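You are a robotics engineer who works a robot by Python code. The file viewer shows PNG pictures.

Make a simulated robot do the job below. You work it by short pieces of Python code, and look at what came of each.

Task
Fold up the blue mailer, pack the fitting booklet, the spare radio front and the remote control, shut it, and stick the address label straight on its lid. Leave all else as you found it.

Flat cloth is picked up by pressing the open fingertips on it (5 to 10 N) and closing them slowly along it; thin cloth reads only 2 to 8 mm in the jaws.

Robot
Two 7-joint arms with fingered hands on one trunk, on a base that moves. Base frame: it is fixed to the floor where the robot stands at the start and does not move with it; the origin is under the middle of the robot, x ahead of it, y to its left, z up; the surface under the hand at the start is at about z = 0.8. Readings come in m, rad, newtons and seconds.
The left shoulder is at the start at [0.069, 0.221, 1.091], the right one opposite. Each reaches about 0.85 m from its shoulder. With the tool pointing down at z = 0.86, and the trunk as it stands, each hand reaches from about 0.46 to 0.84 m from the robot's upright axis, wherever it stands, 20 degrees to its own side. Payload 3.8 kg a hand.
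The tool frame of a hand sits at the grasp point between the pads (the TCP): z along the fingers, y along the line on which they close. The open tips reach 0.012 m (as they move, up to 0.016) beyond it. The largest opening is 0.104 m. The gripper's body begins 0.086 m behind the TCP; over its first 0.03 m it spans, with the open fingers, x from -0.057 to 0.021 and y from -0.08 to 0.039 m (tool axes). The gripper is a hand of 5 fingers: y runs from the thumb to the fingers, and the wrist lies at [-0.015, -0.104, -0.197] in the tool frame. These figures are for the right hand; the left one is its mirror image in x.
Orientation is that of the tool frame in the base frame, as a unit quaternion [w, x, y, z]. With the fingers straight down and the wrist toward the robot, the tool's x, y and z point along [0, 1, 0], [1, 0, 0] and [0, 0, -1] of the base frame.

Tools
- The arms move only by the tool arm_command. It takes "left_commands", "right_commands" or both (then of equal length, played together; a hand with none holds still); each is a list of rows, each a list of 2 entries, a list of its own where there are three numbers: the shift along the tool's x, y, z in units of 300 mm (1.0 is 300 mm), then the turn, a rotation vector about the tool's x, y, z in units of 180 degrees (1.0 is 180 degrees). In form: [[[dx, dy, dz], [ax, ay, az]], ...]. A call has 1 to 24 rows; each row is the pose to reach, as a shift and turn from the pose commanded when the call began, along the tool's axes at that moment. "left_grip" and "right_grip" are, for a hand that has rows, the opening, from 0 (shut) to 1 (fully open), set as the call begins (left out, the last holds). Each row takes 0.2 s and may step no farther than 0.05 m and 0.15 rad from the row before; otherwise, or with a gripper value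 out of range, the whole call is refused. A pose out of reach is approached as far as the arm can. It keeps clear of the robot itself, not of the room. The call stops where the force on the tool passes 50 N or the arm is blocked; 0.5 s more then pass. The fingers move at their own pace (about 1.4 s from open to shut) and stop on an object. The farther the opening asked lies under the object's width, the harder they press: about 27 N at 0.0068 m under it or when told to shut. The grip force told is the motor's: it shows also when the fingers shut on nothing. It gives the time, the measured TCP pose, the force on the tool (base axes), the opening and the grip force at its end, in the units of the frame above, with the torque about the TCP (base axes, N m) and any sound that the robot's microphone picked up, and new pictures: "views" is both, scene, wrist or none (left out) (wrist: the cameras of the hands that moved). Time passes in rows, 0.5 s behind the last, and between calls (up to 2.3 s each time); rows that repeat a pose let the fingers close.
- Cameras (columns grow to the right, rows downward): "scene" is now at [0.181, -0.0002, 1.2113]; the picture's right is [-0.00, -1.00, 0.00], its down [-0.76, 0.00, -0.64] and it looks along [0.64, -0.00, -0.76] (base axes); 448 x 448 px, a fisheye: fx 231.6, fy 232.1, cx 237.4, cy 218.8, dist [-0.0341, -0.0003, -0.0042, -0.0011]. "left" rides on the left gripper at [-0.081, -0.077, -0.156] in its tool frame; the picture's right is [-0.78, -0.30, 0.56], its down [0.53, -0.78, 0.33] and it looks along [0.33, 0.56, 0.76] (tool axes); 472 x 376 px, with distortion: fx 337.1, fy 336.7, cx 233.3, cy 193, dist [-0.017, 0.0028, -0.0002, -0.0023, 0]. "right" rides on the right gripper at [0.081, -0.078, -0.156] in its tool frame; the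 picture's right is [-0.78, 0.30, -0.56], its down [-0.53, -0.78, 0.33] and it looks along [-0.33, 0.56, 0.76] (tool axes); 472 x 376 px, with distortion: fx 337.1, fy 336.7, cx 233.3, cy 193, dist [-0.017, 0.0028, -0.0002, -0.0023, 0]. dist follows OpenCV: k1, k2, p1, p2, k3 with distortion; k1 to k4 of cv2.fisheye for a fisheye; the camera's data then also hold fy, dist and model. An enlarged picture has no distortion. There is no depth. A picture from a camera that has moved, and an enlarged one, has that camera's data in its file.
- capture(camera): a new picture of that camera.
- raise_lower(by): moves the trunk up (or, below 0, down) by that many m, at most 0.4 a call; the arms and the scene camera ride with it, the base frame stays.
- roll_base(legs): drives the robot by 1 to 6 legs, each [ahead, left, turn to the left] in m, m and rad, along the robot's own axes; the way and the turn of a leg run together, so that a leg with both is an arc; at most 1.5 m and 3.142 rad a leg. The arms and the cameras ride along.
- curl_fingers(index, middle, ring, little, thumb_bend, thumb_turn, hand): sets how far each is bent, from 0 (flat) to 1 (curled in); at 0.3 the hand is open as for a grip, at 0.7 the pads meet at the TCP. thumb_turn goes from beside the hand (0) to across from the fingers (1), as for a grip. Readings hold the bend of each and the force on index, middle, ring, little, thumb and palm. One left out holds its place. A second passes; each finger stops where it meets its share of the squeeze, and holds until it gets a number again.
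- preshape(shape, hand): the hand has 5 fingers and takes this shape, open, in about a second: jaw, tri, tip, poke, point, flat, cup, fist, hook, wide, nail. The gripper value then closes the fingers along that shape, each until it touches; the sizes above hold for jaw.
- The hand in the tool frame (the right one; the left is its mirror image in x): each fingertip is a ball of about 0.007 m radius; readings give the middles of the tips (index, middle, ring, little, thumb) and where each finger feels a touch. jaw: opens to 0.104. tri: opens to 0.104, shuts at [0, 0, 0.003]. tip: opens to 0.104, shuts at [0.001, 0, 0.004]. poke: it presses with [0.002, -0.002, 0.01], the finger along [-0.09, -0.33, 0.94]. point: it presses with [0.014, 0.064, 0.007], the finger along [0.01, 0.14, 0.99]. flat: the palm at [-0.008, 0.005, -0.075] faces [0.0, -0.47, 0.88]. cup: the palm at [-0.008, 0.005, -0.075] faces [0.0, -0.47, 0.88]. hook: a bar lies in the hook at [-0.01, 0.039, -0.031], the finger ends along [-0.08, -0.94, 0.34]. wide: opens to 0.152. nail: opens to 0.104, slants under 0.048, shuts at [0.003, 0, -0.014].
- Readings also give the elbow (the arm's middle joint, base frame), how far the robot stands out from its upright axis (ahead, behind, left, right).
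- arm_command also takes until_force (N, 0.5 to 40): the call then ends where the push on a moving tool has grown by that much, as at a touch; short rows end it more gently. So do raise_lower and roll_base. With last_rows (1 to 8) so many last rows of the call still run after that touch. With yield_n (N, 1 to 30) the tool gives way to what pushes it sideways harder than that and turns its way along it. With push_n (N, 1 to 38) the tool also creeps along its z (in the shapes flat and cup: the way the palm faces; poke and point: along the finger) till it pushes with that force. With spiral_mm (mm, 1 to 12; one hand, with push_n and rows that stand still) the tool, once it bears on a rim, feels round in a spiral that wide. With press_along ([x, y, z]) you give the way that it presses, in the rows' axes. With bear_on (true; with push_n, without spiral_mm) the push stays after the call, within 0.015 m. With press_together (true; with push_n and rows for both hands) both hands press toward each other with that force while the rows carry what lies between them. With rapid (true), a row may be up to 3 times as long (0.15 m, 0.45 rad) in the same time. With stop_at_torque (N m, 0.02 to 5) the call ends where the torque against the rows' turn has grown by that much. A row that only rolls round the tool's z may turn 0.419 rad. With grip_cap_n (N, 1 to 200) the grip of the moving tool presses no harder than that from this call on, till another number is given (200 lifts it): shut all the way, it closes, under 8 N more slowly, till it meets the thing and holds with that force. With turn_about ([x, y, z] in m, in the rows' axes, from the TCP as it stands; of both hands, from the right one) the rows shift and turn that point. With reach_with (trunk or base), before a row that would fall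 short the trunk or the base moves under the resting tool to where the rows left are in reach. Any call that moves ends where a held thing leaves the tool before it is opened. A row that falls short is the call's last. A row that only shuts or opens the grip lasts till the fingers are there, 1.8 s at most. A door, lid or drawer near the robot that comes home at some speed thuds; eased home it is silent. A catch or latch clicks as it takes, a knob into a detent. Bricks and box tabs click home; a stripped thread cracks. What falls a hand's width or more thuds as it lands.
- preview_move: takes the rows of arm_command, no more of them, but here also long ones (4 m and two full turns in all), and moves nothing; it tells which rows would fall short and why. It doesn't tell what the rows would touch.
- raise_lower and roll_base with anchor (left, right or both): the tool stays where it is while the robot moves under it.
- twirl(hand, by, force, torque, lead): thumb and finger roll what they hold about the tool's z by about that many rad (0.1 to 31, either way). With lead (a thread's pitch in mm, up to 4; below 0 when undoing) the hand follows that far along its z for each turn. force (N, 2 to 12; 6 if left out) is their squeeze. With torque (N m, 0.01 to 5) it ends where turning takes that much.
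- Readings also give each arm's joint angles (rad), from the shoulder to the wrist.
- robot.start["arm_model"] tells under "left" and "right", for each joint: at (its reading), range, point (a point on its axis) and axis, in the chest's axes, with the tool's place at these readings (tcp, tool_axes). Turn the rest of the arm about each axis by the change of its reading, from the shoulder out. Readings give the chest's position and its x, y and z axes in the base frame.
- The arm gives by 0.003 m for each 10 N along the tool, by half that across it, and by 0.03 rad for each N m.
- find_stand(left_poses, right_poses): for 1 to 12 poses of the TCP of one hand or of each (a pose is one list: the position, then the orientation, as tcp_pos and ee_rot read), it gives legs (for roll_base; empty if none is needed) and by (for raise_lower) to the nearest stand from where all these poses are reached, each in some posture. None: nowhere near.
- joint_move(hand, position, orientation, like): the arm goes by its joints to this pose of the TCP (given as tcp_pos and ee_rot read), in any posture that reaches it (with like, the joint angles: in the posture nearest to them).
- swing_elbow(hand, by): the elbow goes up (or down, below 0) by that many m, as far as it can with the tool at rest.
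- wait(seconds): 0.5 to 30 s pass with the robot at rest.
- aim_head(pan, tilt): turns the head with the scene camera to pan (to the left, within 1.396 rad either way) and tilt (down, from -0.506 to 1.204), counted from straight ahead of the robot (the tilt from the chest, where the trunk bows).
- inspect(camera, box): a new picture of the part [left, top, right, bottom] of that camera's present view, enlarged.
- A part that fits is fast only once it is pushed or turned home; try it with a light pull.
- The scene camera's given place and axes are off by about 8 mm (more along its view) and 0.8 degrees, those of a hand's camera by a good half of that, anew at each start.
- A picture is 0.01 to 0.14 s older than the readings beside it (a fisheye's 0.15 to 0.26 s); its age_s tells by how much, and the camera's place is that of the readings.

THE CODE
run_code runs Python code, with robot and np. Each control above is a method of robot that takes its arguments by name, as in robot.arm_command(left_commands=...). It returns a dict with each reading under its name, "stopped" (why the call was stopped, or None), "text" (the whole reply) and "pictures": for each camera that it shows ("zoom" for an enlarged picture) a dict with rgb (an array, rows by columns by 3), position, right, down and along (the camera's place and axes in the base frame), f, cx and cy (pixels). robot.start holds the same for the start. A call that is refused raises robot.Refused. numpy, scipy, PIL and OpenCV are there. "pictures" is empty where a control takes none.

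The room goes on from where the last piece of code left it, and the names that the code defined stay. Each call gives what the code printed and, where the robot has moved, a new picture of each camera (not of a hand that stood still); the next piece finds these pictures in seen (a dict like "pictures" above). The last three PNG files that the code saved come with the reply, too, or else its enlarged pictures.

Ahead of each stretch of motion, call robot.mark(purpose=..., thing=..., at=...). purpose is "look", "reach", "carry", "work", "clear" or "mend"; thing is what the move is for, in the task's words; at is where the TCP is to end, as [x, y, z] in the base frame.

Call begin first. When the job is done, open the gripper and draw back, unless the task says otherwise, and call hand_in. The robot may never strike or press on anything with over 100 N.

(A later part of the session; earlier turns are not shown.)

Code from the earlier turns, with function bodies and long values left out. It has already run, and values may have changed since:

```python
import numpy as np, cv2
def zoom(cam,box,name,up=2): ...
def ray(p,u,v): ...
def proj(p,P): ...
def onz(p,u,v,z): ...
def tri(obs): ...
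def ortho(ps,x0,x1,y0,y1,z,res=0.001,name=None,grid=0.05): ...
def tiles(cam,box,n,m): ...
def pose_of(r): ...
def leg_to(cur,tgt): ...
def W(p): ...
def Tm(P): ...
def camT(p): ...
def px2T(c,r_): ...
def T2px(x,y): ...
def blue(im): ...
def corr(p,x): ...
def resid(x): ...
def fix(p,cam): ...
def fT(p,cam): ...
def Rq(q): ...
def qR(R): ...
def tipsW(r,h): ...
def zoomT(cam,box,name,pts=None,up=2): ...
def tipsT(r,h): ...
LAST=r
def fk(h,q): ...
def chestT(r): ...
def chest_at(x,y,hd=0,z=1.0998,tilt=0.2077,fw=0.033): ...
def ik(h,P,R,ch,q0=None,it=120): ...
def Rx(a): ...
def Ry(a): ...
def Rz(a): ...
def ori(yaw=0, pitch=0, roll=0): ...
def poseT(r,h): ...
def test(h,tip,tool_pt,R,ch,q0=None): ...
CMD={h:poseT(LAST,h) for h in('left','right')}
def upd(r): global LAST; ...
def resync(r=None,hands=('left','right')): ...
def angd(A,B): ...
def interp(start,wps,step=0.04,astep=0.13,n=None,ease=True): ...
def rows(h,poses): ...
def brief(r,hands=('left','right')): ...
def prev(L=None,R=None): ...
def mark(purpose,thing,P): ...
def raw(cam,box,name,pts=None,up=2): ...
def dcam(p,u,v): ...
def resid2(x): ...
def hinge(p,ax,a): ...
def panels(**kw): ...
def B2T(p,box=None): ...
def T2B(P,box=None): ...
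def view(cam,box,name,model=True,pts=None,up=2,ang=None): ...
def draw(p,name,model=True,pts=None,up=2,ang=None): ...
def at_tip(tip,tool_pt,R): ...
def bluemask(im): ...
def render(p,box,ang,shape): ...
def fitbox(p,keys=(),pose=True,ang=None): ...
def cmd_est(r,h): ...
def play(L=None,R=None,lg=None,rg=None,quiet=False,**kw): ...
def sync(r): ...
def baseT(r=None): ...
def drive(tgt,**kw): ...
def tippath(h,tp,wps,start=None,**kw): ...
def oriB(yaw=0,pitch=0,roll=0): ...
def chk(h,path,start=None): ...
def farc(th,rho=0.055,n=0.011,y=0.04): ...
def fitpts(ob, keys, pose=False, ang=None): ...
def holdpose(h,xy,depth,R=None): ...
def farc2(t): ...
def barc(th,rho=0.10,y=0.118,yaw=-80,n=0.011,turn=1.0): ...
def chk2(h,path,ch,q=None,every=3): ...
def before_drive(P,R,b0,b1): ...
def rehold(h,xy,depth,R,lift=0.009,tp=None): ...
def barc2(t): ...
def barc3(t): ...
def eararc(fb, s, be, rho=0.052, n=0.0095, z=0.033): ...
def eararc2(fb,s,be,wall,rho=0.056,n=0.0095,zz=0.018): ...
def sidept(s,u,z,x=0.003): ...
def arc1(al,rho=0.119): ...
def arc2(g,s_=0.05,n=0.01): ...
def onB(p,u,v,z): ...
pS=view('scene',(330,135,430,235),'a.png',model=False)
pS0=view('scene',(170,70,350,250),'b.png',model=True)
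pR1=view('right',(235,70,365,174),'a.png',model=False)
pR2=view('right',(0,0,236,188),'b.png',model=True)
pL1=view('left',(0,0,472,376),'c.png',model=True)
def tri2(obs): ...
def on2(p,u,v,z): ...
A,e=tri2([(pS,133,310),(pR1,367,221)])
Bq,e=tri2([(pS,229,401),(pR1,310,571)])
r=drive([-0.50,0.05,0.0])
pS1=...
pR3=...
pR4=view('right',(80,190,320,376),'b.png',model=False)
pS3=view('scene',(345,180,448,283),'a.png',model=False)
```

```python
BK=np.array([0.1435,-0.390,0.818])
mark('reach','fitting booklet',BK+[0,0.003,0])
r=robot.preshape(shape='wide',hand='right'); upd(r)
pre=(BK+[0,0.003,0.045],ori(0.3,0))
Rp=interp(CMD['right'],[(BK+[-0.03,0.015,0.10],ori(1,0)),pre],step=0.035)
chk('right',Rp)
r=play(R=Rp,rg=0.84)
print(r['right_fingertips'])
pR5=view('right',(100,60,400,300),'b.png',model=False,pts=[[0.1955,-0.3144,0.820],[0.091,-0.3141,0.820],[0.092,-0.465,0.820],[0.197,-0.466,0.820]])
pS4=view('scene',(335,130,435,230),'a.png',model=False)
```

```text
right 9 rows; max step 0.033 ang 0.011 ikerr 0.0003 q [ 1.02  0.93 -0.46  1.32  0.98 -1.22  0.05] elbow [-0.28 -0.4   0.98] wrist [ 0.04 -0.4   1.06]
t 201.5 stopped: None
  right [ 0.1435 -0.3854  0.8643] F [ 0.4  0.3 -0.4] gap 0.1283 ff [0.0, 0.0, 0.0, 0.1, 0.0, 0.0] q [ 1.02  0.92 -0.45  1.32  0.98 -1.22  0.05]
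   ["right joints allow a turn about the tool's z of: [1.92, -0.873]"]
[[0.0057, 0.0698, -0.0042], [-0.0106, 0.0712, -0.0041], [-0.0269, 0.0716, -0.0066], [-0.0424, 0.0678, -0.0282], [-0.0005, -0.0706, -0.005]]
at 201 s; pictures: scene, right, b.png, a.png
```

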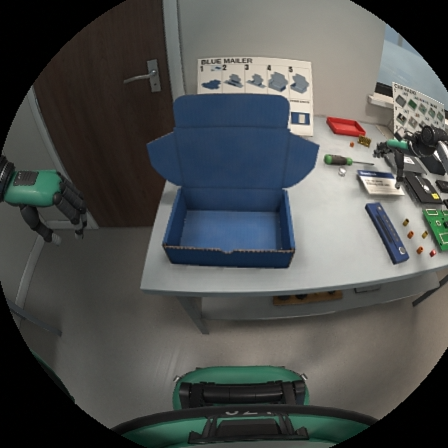

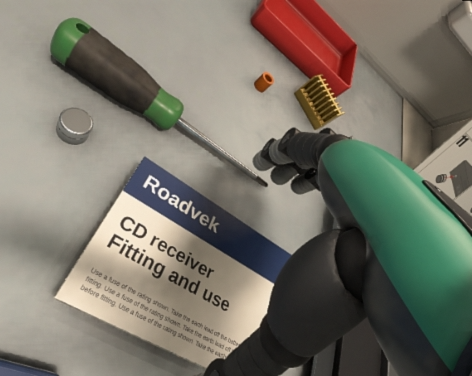

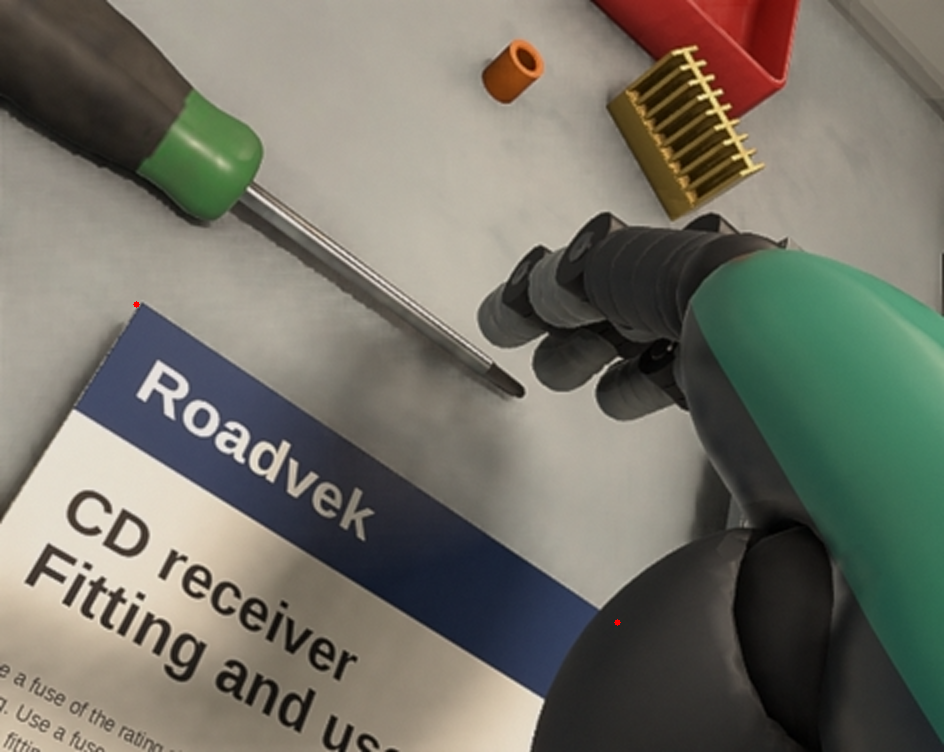

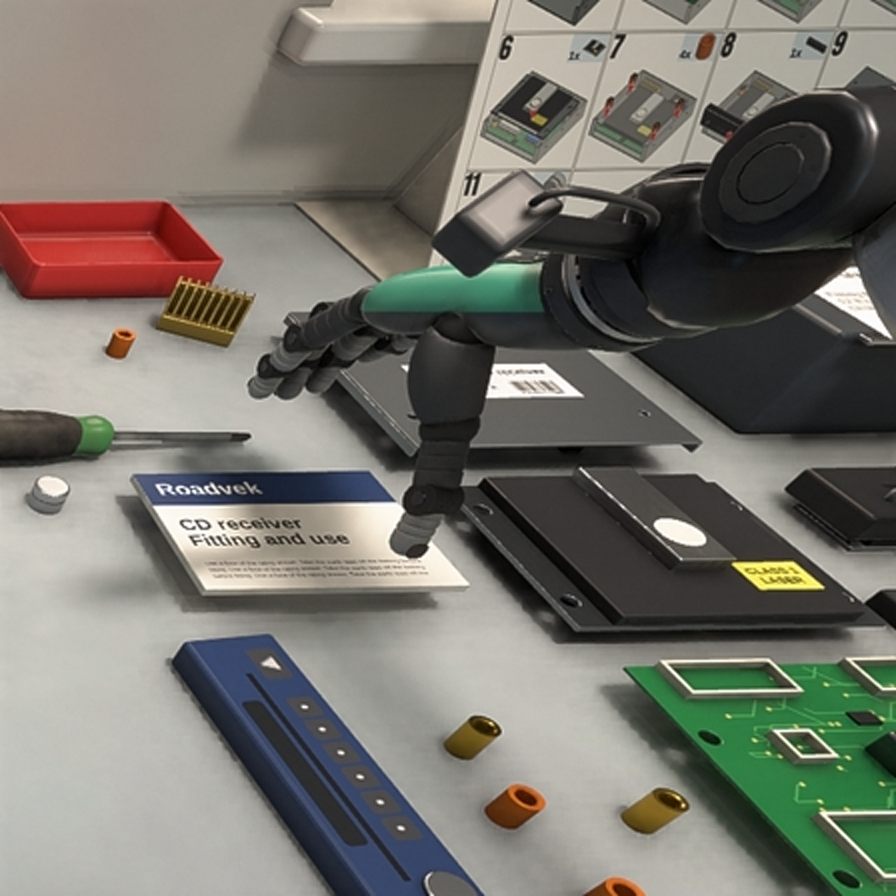

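```python
pR6=view('right',(0,130,300,370),'b.png',model=False)
print(tri2([(pR5,141,302),(pR3,356,452)]), tri2([(pR5,141,302),(pS4,135,473)]))
print(tri2([(pR5,524,392),(pS4,251,437)]))
```

```text
(array([ 0.1987, -0.3151,  0.8172]), [0.0001, 0.0001]) (array([ 0.1937, -0.3146,  0.8247]), [0.0, 0.0])
(array([ 0.2543, -0.4234,  0.8078]), [0.0006, 0.0006])
at 201 s; pictures: b.png
```

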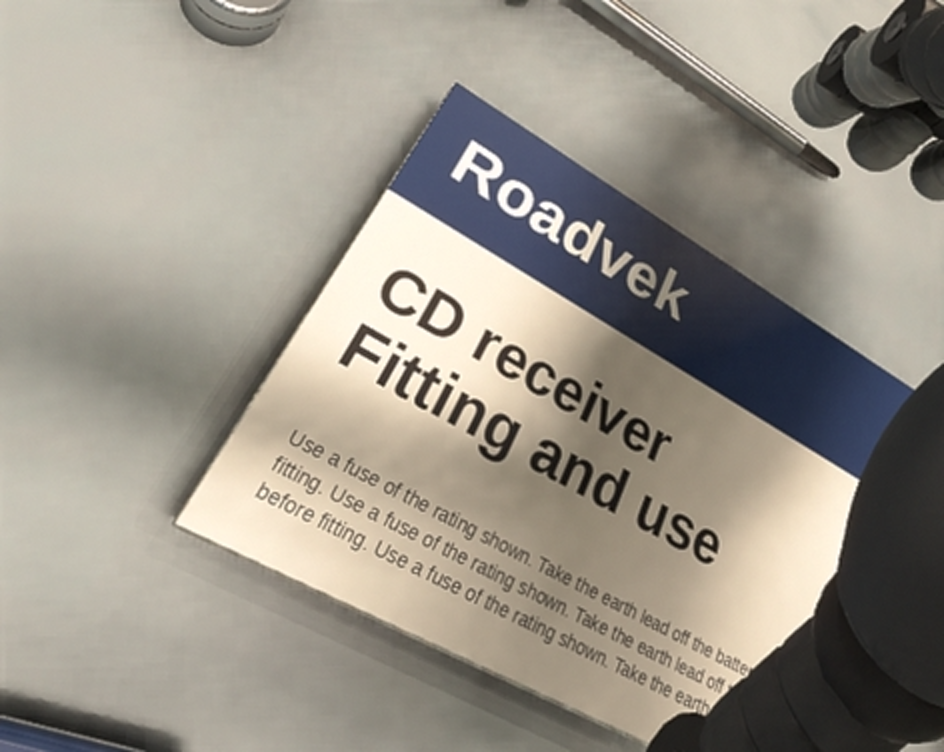

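```python
a=on2(pR6,457,83,0.819); b_=on2(pR6,175,524,0.819); c_=on2(pR6,913,388,0.819); d_=on2(pR6,672,716,0.819)
print(a,b_,c_,np.linalg.norm(a-b_),np.degrees(np.arctan2(*(a-b_)[[1,0]])),np.degrees(np.arctan2(*(a-c_)[[1,0]]))-90)
cx=(a[0]+b_[0])/2+0.0005
g=(np.array([cx,-0.387,0.8145]),ori(0.4,0))
r=play(R=interp(CMD['right'],[g],n=4))
r=play(R=[g]*2,rg=0.55,grip_cap_n=8)
print(r['right_fingertips'],r['right_touch'],r['right_gripper_force'])
```

```text
[ 0.1974 -0.3155  0.819 ] [ 0.0915 -0.3152  0.819 ] [ 0.198  -0.4593  0.819 ] 0.10582916217610773 -0.16350213771171096 0.2575128542153067
t 202.8 stopped: None
  right [ 0.1439 -0.3859  0.8163] F [0.9 0.2 0. ] gap 0.1283 ff [0.1, 0.1, 0.1, 0.1, 0.0, 0.0] q [ 0.93  0.91 -0.45  1.3   0.97 -1.12  0.04]
   ["right joints allow a turn about the tool's z of: [1.92, -0.873]"]
t 204.3 stopped: None
  right [ 0.144  -0.3856  0.8167] F [ 0.  -0.5  1.5] gap 0.1041 ff [5.0, 0.7, 2.4, 0.0, 8.0, 0.0] q [ 0.94  0.91 -0.45  1.29  0.97 -1.13  0.04]
   ["right joints allow a turn about the tool's z of: [1.92, -0.873]", 'right_touch: [[0.0061, 0.0531, -0.0035], [-0.011, 0.0527, 0.0009], [-0.0277, 0.0511, -0.0011], -, [-0.001, -0.0523, -0.0038]]']
[[0.0058, 0.0597, 0.0018], [-0.0114, 0.0578, 0.0044], [-0.0268, 0.0563, -0.0018], [-0.0436, 0.0524, -0.0161], [0.0001, -0.0599, 0.0024]] [[0.0061, 0.0531, -0.0035], [-0.011, 0.0527, 0.0009], [-0.0277, 0.0511, -0.0011], None, [-0.001, -0.0523, -0.0038]] 7.7
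at 204 s; pictures: scene, right
```

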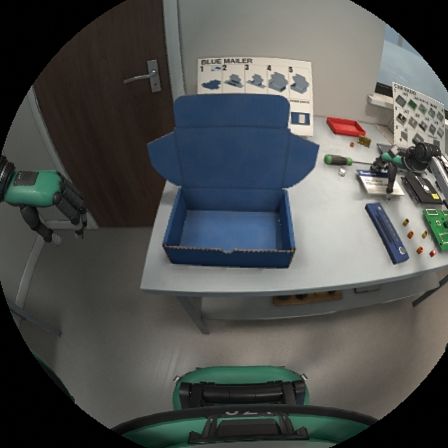

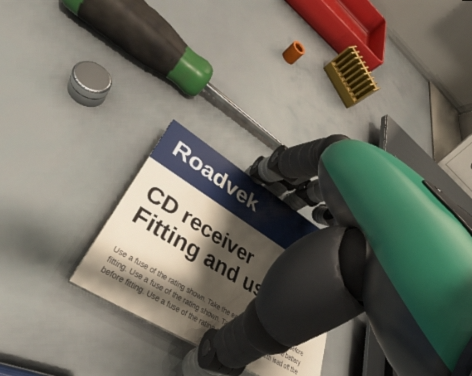

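```python
p0,R0=CMD['right']
over=(B2T([-0.004,0.003,0.097]),oriB(0,0))
Rp=interp(CMD['right'],[(p0+[0,0,0.04],R0),(np.array([0.06,-0.31,0.90]),ori(0,0)),(np.array([-0.05,-0.19,0.92]),oriB(0,0)),(B2T([-0.012,-0.04,0.112]),oriB(0,0)),over],step=0.035)
chk('right',Rp)
mark('carry','fitting booklet',B2T([-0.003,0.003,0.0135]))
r=play(R=Rp)
print(r['right_fingertips'],r['right_touch'],r['right_gripper_force'])
pS5=view('scene',(150,120,320,290),'a.png',model=True)
view('scene',(335,130,435,230),'b.png',model=False)
view('left',(120,0,360,190),'c.png',model=True);
```

```text
right 19 rows; max step 0.033 ang 0.011 ikerr 0.0003 q [ 1.23  0.3  -1.07  2.04  0.5  -1.96  1.26] elbow [-0.18 -0.23  0.95] wrist [-0.14  0.06  1.1 ]
t 208.7 stopped: None
  right [-0.0316  0.0708  0.9017] F [-0.3  1.1 -1.1] gap 0.1026 ff [3.8, 0.5, 2.7, 0.0, 6.4, 0.1] q [ 1.4   0.37 -1.22  2.04  0.66 -1.87  1.4 ]
   ["right joints allow a turn about the tool's z of: [2.094, -4.189]", 'right_touch: [[0.0058, 0.0518, -0.0042], [-0.0108, 0.0529, 0.0012], [-0.0281, 0.0519, -0.0001], -, [-0.001, -0.053, -0.0025]]']
[[0.0058, 0.0597, 0.0018], [-0.0114, 0.0578, 0.0044], [-0.0273, 0.0576, 0.0], [-0.0429, 0.0515, -0.0175], [-0.0001, -0.0599, 0.0008]] [[0.0058, 0.0518, -0.0042], [-0.0108, 0.0529, 0.0012], [-0.0281, 0.0519, -0.0001], None, [-0.001, -0.053, -0.0025]] 7.9
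at 209 s; pictures: scene, right, a.png, b.png, c.png
```

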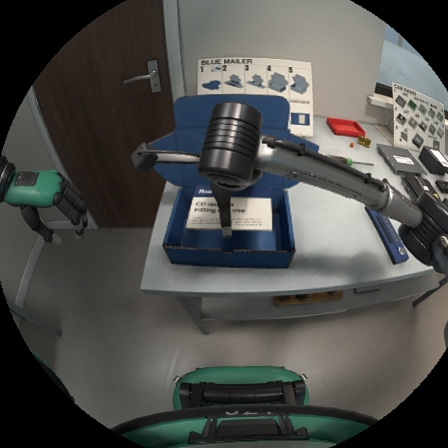

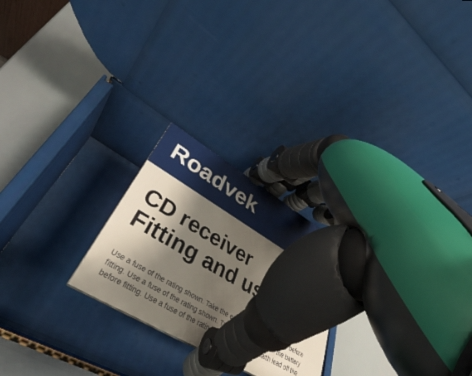

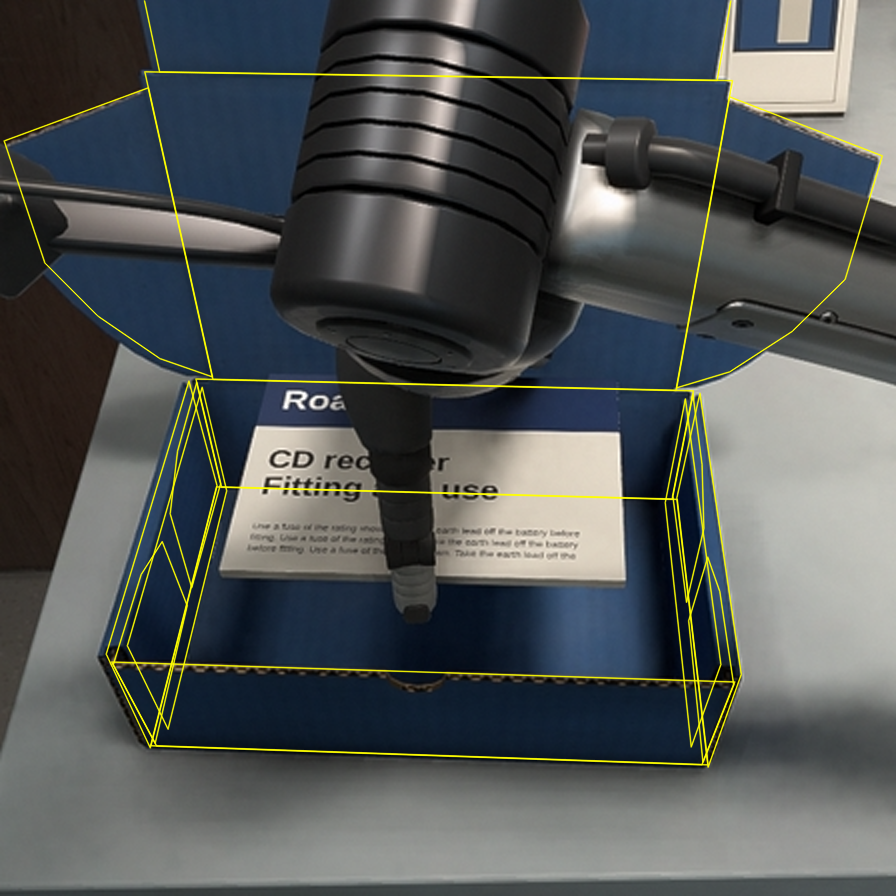

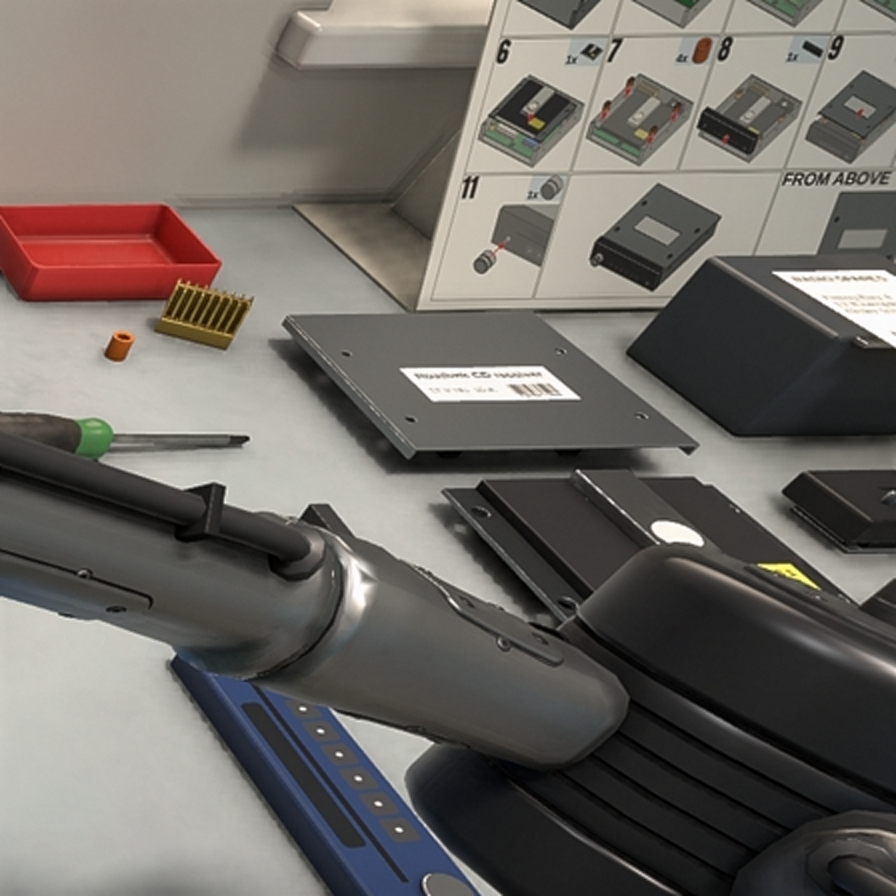

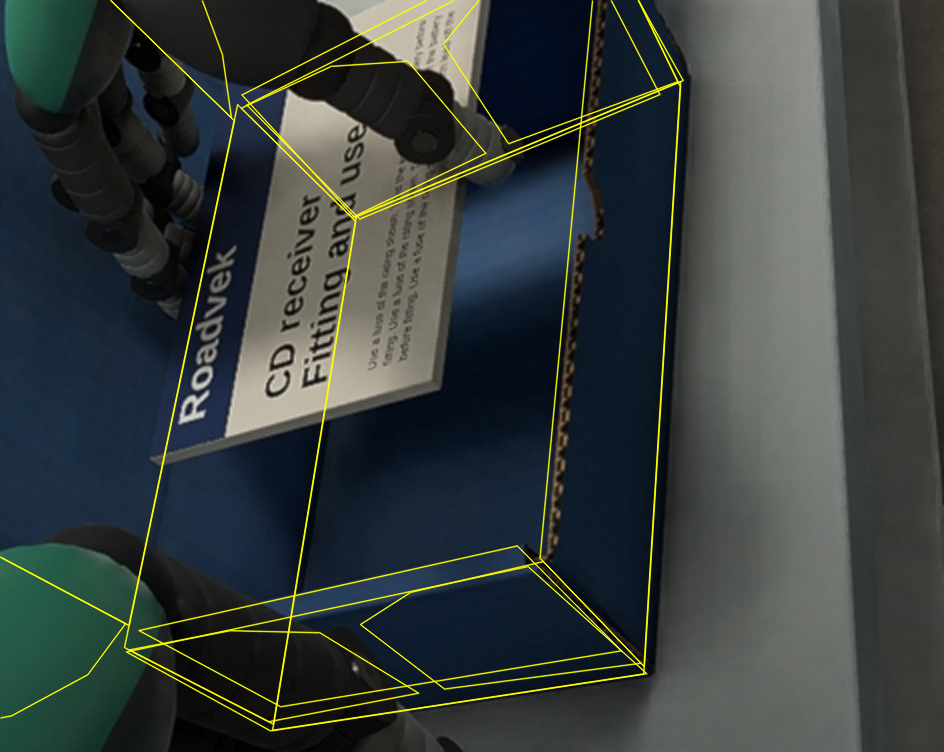

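```python
dn=(B2T([-0.003,0.003,0.0115]),oriB(0,0))
Rp=interp(CMD['right'],[dn],n=7)
chk('right',Rp)
r=play(R=Rp)
print(T2B(poseT(r,'right')[0]),r['right_elbow'],r['right_touch'],r['right_gripper_force'])
view('left',(120,0,360,190),'c.png',model=True);
```

```text
right 7 rows; max step 0.015 ang 0.000 ikerr 0.0002 q [ 1.28  0.41 -1.36  2.01  0.5  -1.71  1.45] elbow [-0.18 -0.26  0.96] wrist [-0.14  0.06  1.01]
t 210.5 stopped: None
  right [-0.0302  0.0722  0.8142] F [ 0.4  1.1 -0.4] gap 0.1023 ff [4.0, 1.1, 2.3, 0.1, 6.5, 0.0] q [ 1.28  0.41 -1.36  2.    0.5  -1.72  1.45]
   ["right joints allow a turn about the tool's z of: [1.571, -4.189]", 'right_touch: [[0.0061, 0.0524, -0.0013], [-0.0093, 0.0552, 0.0062], [-0.0268, 0.0522, -0.0002], -, [0.0003, -0.053, -0.002]]']
[-0.0024  0.0036  0.011 ] [0.3474, 0.345, 0.9637] [[0.0061, 0.0524, -0.0013], [-0.0093, 0.0552, 0.0062], [-0.0268, 0.0522, -0.0002], None, [0.0003, -0.053, -0.002]] 8.1
at 210 s; pictures: scene, right, c.png
```

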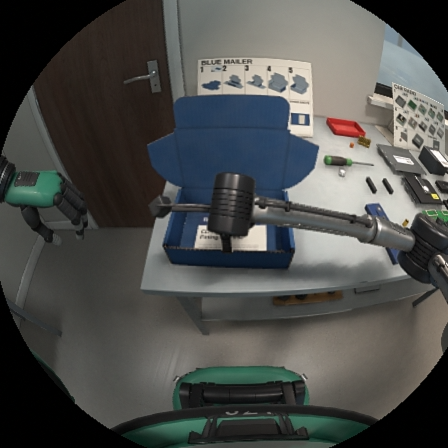

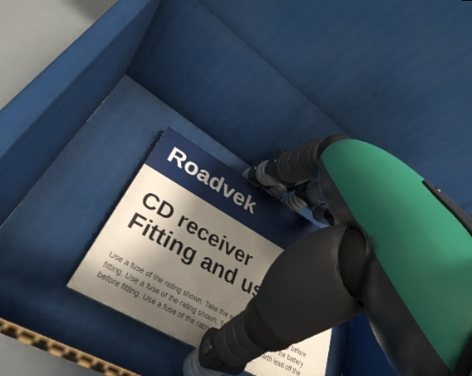

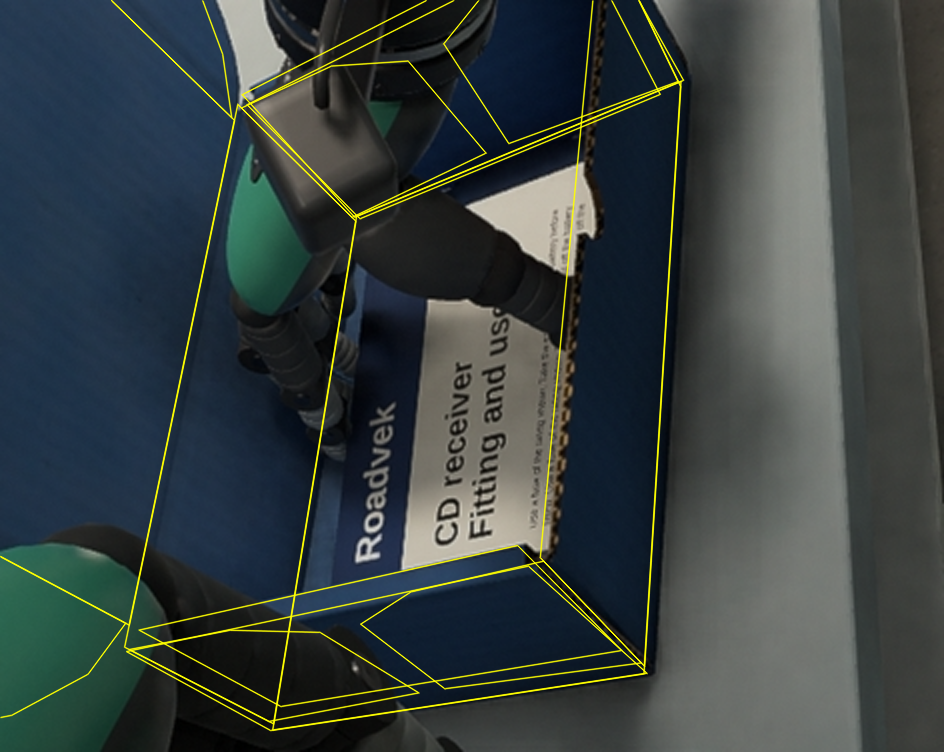

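```python
for n,(p,u,v,z) in dict(brass=(pS3,397,369,0.816),or1=(pS3,435,437,0.814),brass2=(pS3,570,440,0.816),or2=(pS3,528,523,0.814),or1R=(pR4,587,627,0.814)).items(): print(n,np.round(on2(p,u,v,z),4))
print(tri2([(pS3,435,437),(pR4,587,627)]))
print('corners',tri2([(pS3,119,291),(pR4,405,75)]),tri2([(pS3,201,286),(pR4,542,156)]),tri2([(pS3,367,525),(pR4,280,712)]))
for z in(0.816,):
    print(np.round([on2(pS3,u,v,z) for u,v in((119,291),(201,286),(428,566),(327,578))],4))
    print(np.round([on2(pR4,u,v,z) for u,v in((405,75),(542,156),(333,750),(105,750))],4))
mark('clear','fitting booklet',B2T([-0.003,0.003,0.11]))
r=play(R=[CMD['right']]*2,rg=0.735)
print(r['right_fingertips'],r['right_touch'])
```

```text
brass [-0.0034 -0.4172  0.816 ]
or1 [-0.0467 -0.4116  0.814 ]
brass2 [-0.0512 -0.476   0.816 ]
or2 [-0.0971 -0.424   0.814 ]
or1R [-0.0492 -0.4078  0.814 ]
(array([-0.0511, -0.404 ,  0.8204]), [0.0001, 0.0001])
corners (array([ 0.0498, -0.2862,  0.8236]), [0.0006, 0.0006]) (array([ 0.0537, -0.3339,  0.8239]), [0.0005, 0.0005]) (array([-0.1026, -0.3352,  0.8253]), [0.0007, 0.0007])
[[ 0.0577 -0.2928  0.816 ]
 [ 0.0607 -0.3419  0.816 ]
 [-0.1196 -0.3604  0.816 ]
 [-0.1248 -0.3109  0.816 ]]
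[[ 0.0536 -0.2882  0.816 ]
 [ 0.059  -0.3367  0.816 ]
 [-0.1027 -0.3542  0.816 ]
 [-0.1227 -0.3063  0.816 ]]
t 212.0 stopped: None
  right [-0.0302  0.0724  0.8138] F [-0.5 -0.   0.4] gap 0.1113 ff [0.1, 1.8, 0.0, 0.1, 1.3, 0.0] q [ 1.28  0.41 -1.36  2.    0.5  -1.71  1.45]
   ["right joints allow a turn about the tool's z of: [1.571, -4.189]", 'right_touch: [-, [-0.0107, 0.0763, -0.0143], -, -, [0.0039, -0.0712, 0.0057]]']
[[0.0057, 0.0615, -0.0005], [-0.0114, 0.0614, 0.0022], [-0.0268, 0.0642, -0.0015], [-0.0433, 0.0606, -0.0226], [0.0001, -0.0634, -0.0004]] [None, [-0.0107, 0.0763, -0.0143], None, None, [0.0039, -0.0712, 0.0057]]
at 212 s; pictures: scene, right
```

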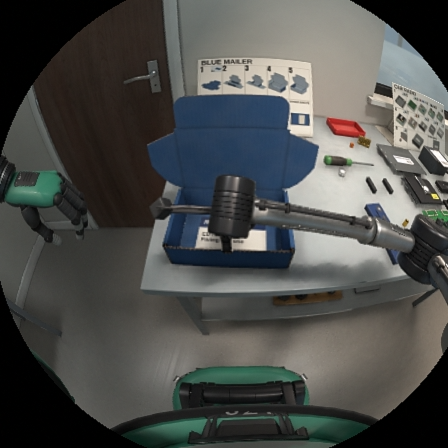

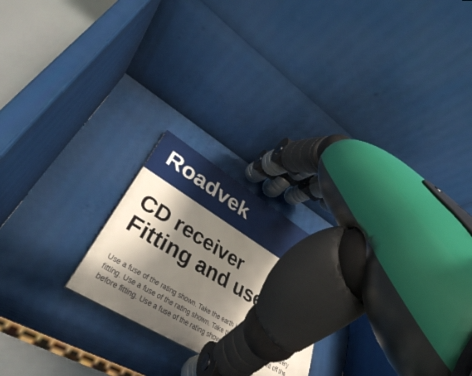

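```python
p0,R0=CMD['right']
FR_=np.array([-0.031,-0.3245,0.8145])
up=(B2T([-0.006,0.003,0.045]),R0)
r=play(R=interp(CMD['right'],[up],n=2,ease=False),rg=0.68,quiet=True)
mark('reach','spare radio front',FR_)
pre=(FR_+[0,0,0.05],ori(95.8,0))
Rp=interp(CMD['right'],[(B2T([-0.012,-0.005,0.105]),R0),(np.array([-0.05,-0.10,0.925]),ori(35,0)),(np.array([-0.04,-0.27,0.905]),ori(85,0)),pre],step=0.04,astep=0.14)
chk('right',Rp)
r=play(R=Rp,rg=0.46)
print(r['right_fingertips'])
FC=[[0.0557,-0.2905,0.817],[0.060,-0.3393,0.817],[-0.1205,-0.358,0.817],[-0.1255,-0.3088,0.817]]
pR7=view('right',(0,0,472,376),'b.png',model=False,pts=FC)
pS6=view('scene',(150,120,320,290),'a.png',model=True)
```

```text
off target right [-0.0014  0.0019 -0.0026] 0.005
right 17 rows; max step 0.036 ang 0.127 ikerr 0.0003 q [ 1.14  1.27 -0.85  1.47  2.03 -1.62 -1.5 ] elbow [-0.33 -0.44  1.04] wrist [-0.01 -0.43  1.06]
t 216.7 stopped: None
  right [-0.0291 -0.3249  0.8644] F [ 0.4 -0.1  0.4] gap 0.071 ff [0.0, 0.0, 0.1, 0.0, 0.0, 0.0] q [ 1.14  1.25 -0.83  1.45  2.02 -1.64 -1.5 ]
   ["right joints allow a turn about the tool's z of: [4.014, -1.745]"]
[[0.0064, 0.0419, 0.0037], [-0.0108, 0.0418, 0.0043], [-0.0268, 0.0431, -0.0009], [-0.0429, 0.044, -0.0132], [-0.0001, -0.043, 0.0031]]
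at 217 s; pictures: scene, right, b.png, a.png
```

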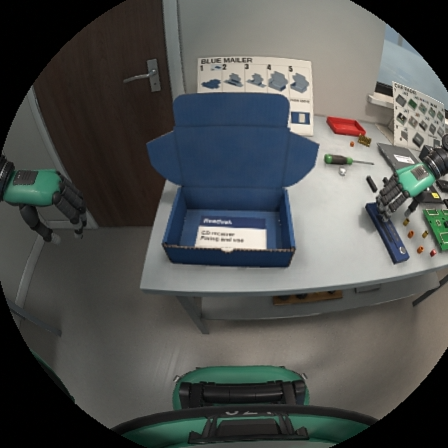

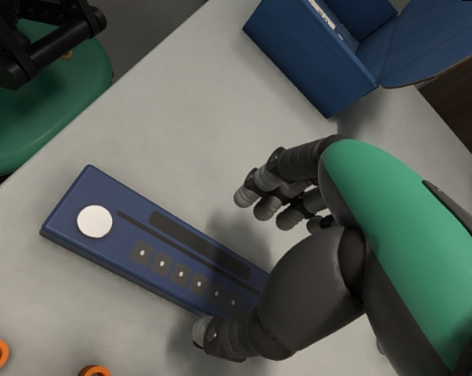

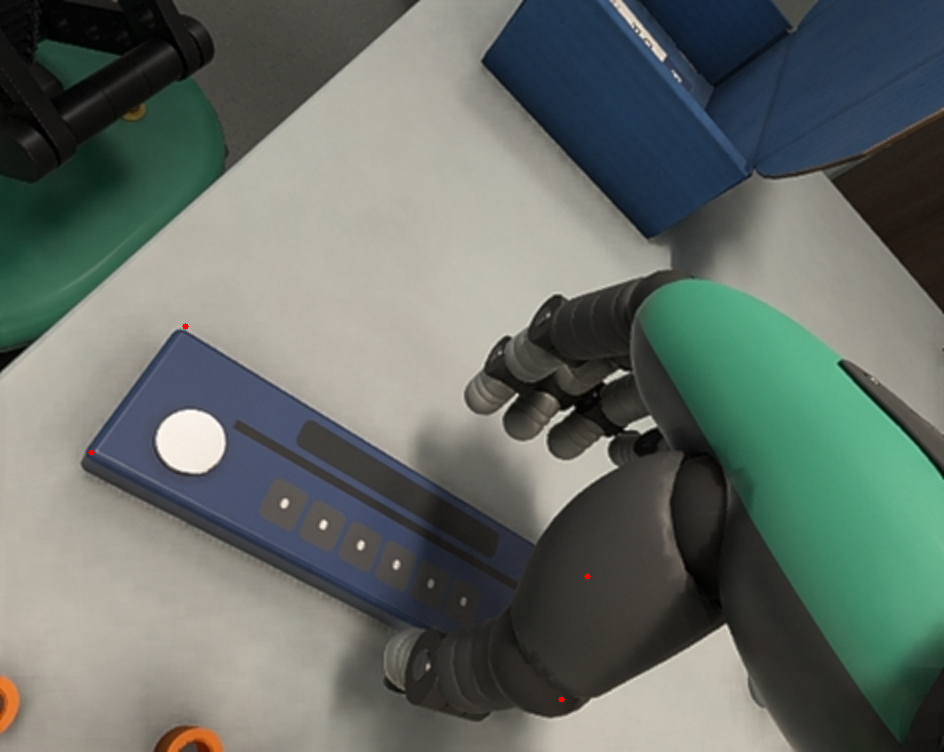

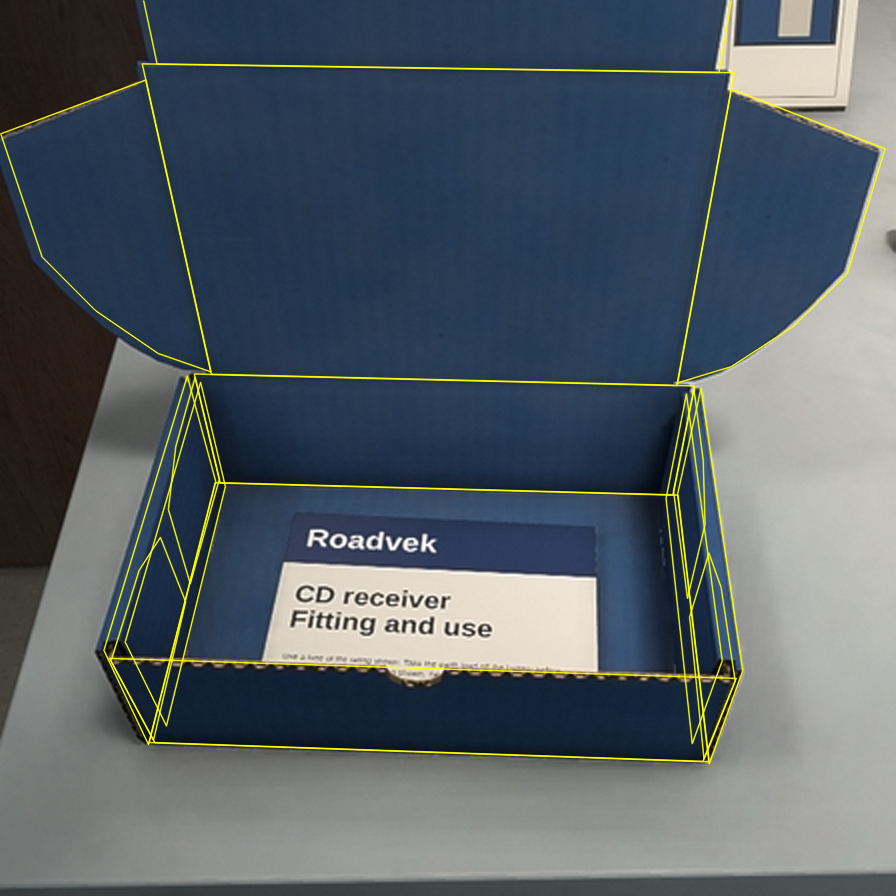

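```python
BOX=np.array([-0.028,0.0698,-3.2])
print(np.round([on2(pR7,u,v,0.816) for u,v in((182,329),(87,453),(530,541),(380,611))],4))
g=(np.array([-0.0385,-0.3268,0.8128]),ori(95.8,0))
r=play(R=interp(CMD['right'],[g],n=4))
r=play(R=[g]*2,rg=0.1,grip_cap_n=14)
print(r['right_fingertips'],r['right_touch'],r['right_gripper_force'])
pR8=view('right',(0,0,472,376),'b.png',model=False)
```

```text
[[-0.1258 -0.3097  0.816 ]
 [-0.1215 -0.3585  0.816 ]
 [ 0.0245 -0.293   0.816 ]
 [-0.0204 -0.3494  0.816 ]]
  off target right [ 0.003  -0.0012  0.002 ] 0.004
t 218.1 stopped: None
  right [-0.0355 -0.328   0.8148] F [-0.1 -0.1 -0.2] gap 0.071 ff [0.1, 0.1, 0.1, 0.0, 0.1, 0.1] q [ 1.03  1.27 -0.86  1.47  2.02 -1.53 -1.58]
   ["right joints allow a turn about the tool's z of: [4.014, -1.745]"]
t 219.0 stopped: None
  right [-0.0405 -0.3261  0.8144] F [ 0.3 -0.6  0.7] gap 0.0466 ff [1.4, 0.7, 0.8, 0.0, 2.9, 0.0] q [ 1.02  1.28 -0.85  1.49  2.02 -1.52 -1.57]
   ["right joints allow a turn about the tool's z of: [4.014, -1.745]", 'right_touch: [[0.0055, 0.0233, 0.0055], [-0.0112, 0.0225, 0.0044], [-0.0281, 0.022, 0.001], -, [0.0003, -0.028, 0.0041]]']
[[0.0058, 0.0288, 0.0053], [-0.0111, 0.0283, 0.0042], [-0.028, 0.0286, 0.001], [-0.043, 0.0266, -0.0113], [0.0013, -0.0358, 0.0039]] [[0.0055, 0.0233, 0.0055], [-0.0112, 0.0225, 0.0044], [-0.0281, 0.022, 0.001], None, [0.0003, -0.028, 0.0041]] 14.1
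at 219 s; pictures: scene, right, b.png
```

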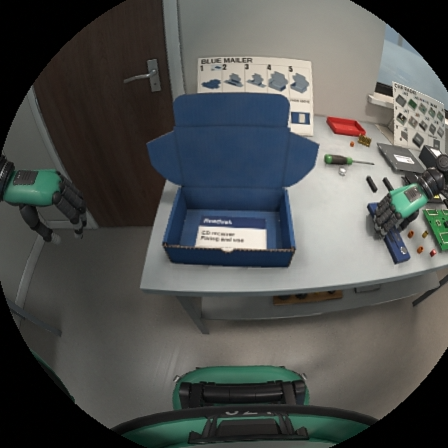

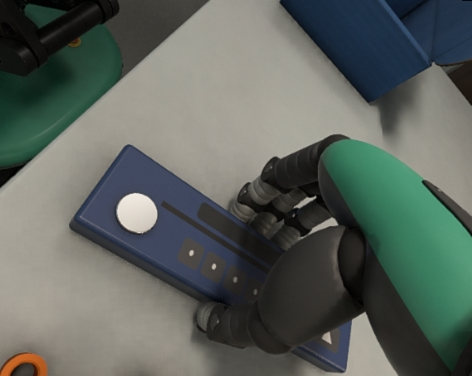

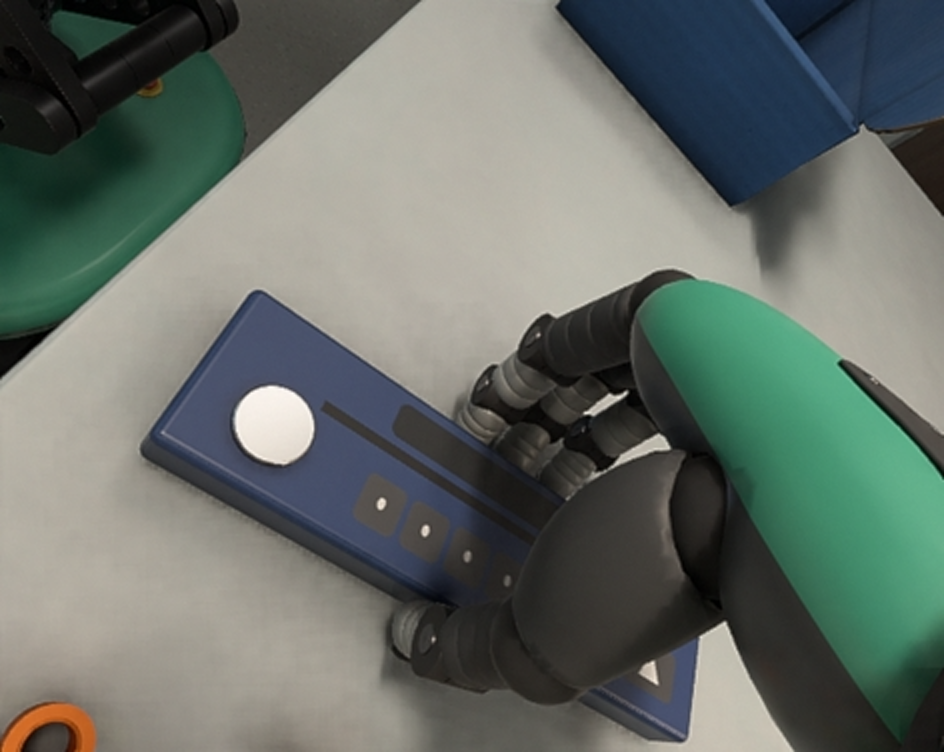

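```python
pt,Rt=poseT(LAST,'right')
C=np.array([on2(pR8,u,v,z) for u,v,z in((259,290,0.816),(155,434,0.816),(688,735,0.816))])
print(np.round((C-pt)@Rt,4))
p0,R0=CMD['right']
over=(B2T([0.005,0.007,0.10]),oriB(0,0))
Rp=interp(CMD['right'],[(p0+[0,0,0.04],R0),(np.array([-0.055,-0.29,0.905]),ori(80,0)),(np.array([-0.075,-0.13,0.925]),ori(30,0)),(B2T([-0.02,-0.03,0.118]),oriB(3,0)),over],step=0.035,astep=0.12)
chk('right',Rp)
# clearance of the front's far end from the lid plane
print(np.round([max(T2B(P+R_@np.array([x,y,0]))[0] for x in(-0.1,0.086) for y in(-0.028,0.022)) for P,R_ in Rp],3)); print(np.round([T2B(P)[1] for P,R_ in Rp],3))
mark('carry','spare radio front',B2T([0.008,0.007,0.018]))
r=play(R=Rp)
print(r['right_fingertips'],r['right_touch'],r['right_gripper_force'])
pS5=view('scene',(150,120,320,290),'a.png',model=True)
pL5=view('left',(120,0,360,190),'c.png',model=True)
pR9=view('right',(0,0,472,376),'b.png',model=True)
```

```text
[[ 0.0826  0.0235 -0.0016]
 [ 0.0839 -0.0246 -0.0016]
 [-0.0976 -0.0272 -0.0016]]
right 20 rows; max step 0.032 ang 0.109 ikerr 0.0003 q [ 1.4   0.34 -1.19  2.    0.65 -1.87  1.37] elbow [-0.17 -0.24  0.99] wrist [-0.13  0.07  1.1 ]
[0.115 0.114 0.104 0.097 0.093 0.089 0.084 0.078 0.071 0.062 0.053 0.042 0.035 0.03  0.025 0.019 0.013 0.009 0.022 0.027]
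[-0.397 -0.395 -0.38  -0.366 -0.349 -0.329 -0.309 -0.29  -0.27  -0.25  -0.23  -0.211 -0.184 -0.152 -0.121 -0.089 -0.058 -0.027 -0.003  0.007]
t 223.5 stopped: None
  right [-0.0237  0.0745  0.902 ] F [-0.  -0.7 -0.8] gap 0.0431 ff [7.4, 4.6, 2.5, 0.0, 14.5, 0.0] q [ 1.45  0.36 -1.25  2.01  0.69 -1.84  1.42]
   ["right joints allow a turn about the tool's z of: [1.745, -4.014]", 'right_touch: [[0.0058, 0.0241, 0.0044], [-0.0091, 0.0243, 0.0043], [-0.0265, 0.0228, 0.0001], -, [0.0002, -0.0263, 0.0029]]']
[[0.0057, 0.028, 0.0034], [-0.0099, 0.0287, 0.0039], [-0.0267, 0.0271, -0.0006], [-0.0424, 0.024, -0.0114], [-0.0004, -0.0327, 0.0029]] [[0.0058, 0.0241, 0.0044], [-0.0091, 0.0243, 0.0043], [-0.0265, 0.0228, 0.0001], None, [0.0002, -0.0263, 0.0029]] 13.8
at 223 s; pictures: scene, right, a.png, c.png, b.png
```

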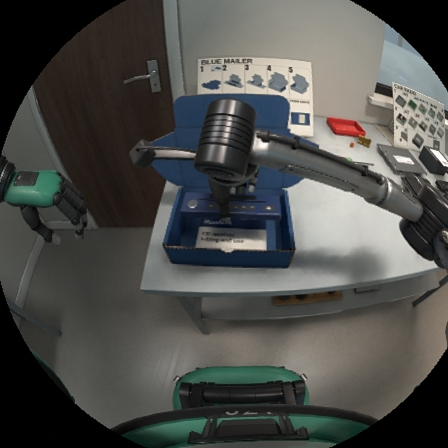

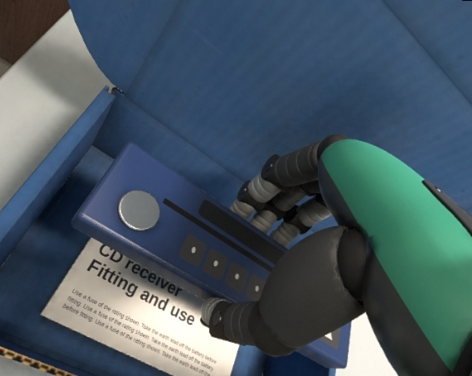

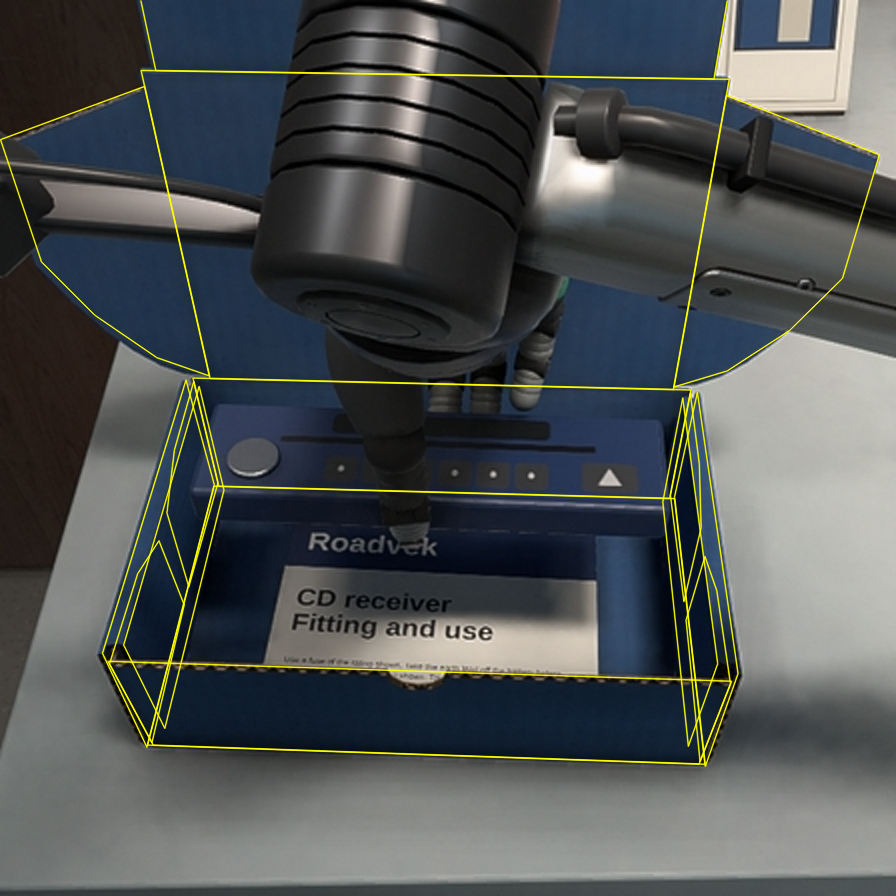

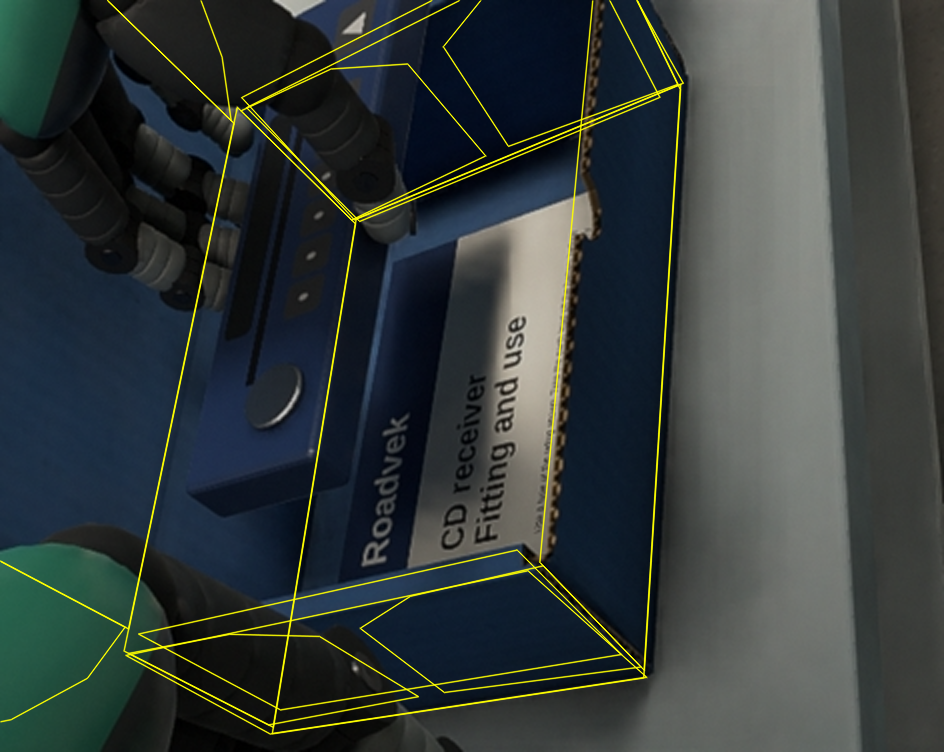

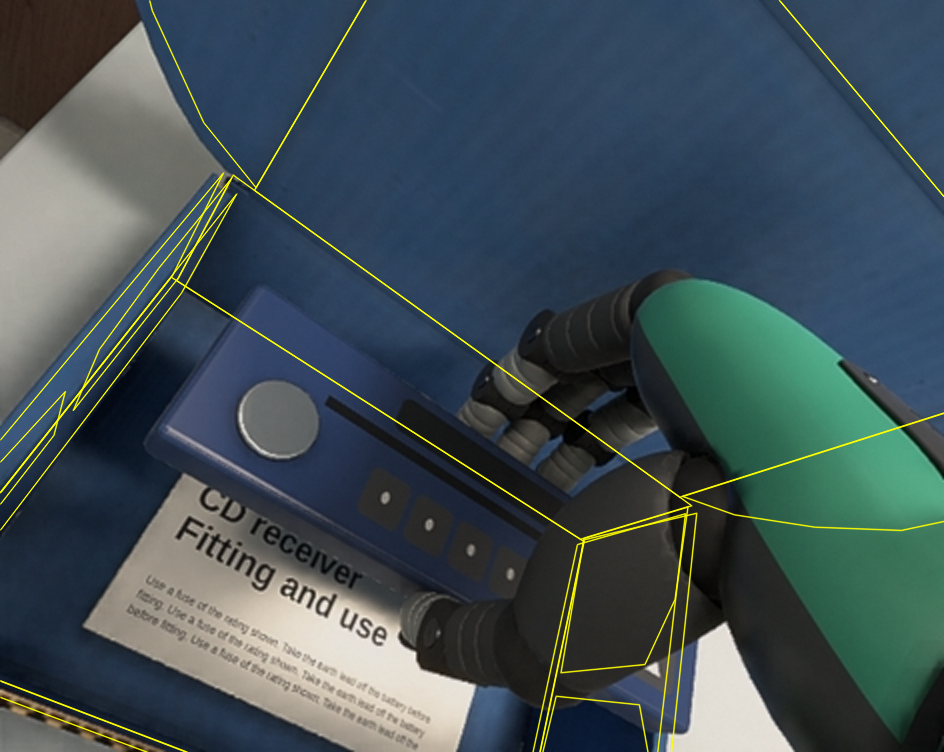

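```python
d1=(B2T([0.010,0.0075,0.026]),oriB(-0.5,0)); d2=(B2T([0.010,0.0075,0.013]),oriB(-0.5,0))
r=play(R=interp(CMD['right'],[d1],n=5))
r=play(R=interp(CMD['right'],[d2],n=3,ease=False),until_force=3)
print(T2B(poseT(r,'right')[0]),r['right_touch'])
```

```text
t 224.9 stopped: None
  right [-0.0182  0.0787  0.8272] F [-0.6 -0.3 -1.3] gap 0.0431 ff [7.1, 4.8, 2.4, 0.0, 14.4, 0.1] q [ 1.35  0.38 -1.37  1.95  0.56 -1.71  1.45]
   ["right joints allow a turn about the tool's z of: [1.745, -4.014]", 'right_touch: [[0.0065, 0.0236, 0.0039], [-0.0095, 0.0246, 0.0042], [-0.0266, 0.0227, 0.0006], -, [-0.0005, -0.0267, 0.0035]]']
  off target right [-0.0013  0.001   0.0055] 0.005
t 226.1 stopped: stopped in row 3 (right hand): the force on the tool changed by as much as was asked; the commanded pose now lies on the row's line, as far along as the tool got
  right [-0.0189  0.0777  0.8217] F [ 0.4  0.  -0.8] gap 0.044 ff [7.5, 4.8, 1.9, 0.0, 14.1, 0.1] q [ 1.33  0.38 -1.37  1.95  0.54 -1.7   1.46]
   ["right joints allow a turn about the tool's z of: [1.745, -4.189]", "stopped in row 3 (right hand): the force on the tool changed by as much as was asked; the commanded pose now lies on the row's line, as far along as the tool got", 'right_touch: [[0.0056, 0.0242, 0.0037], [-0.0104, 0.0232, 0.0046], [-0.0267, 0.0231, 0.0006], -, [-0.0003, -0.0271, 0.0032]]']
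[0.0087 0.0084 0.0185] [[0.0056, 0.0242, 0.0037], [-0.0104, 0.0232, 0.0046], [-0.0267, 0.0231, 0.0006], None, [-0.0003, -0.0271, 0.0032]]
at 226 s; pictures: scene, right
```

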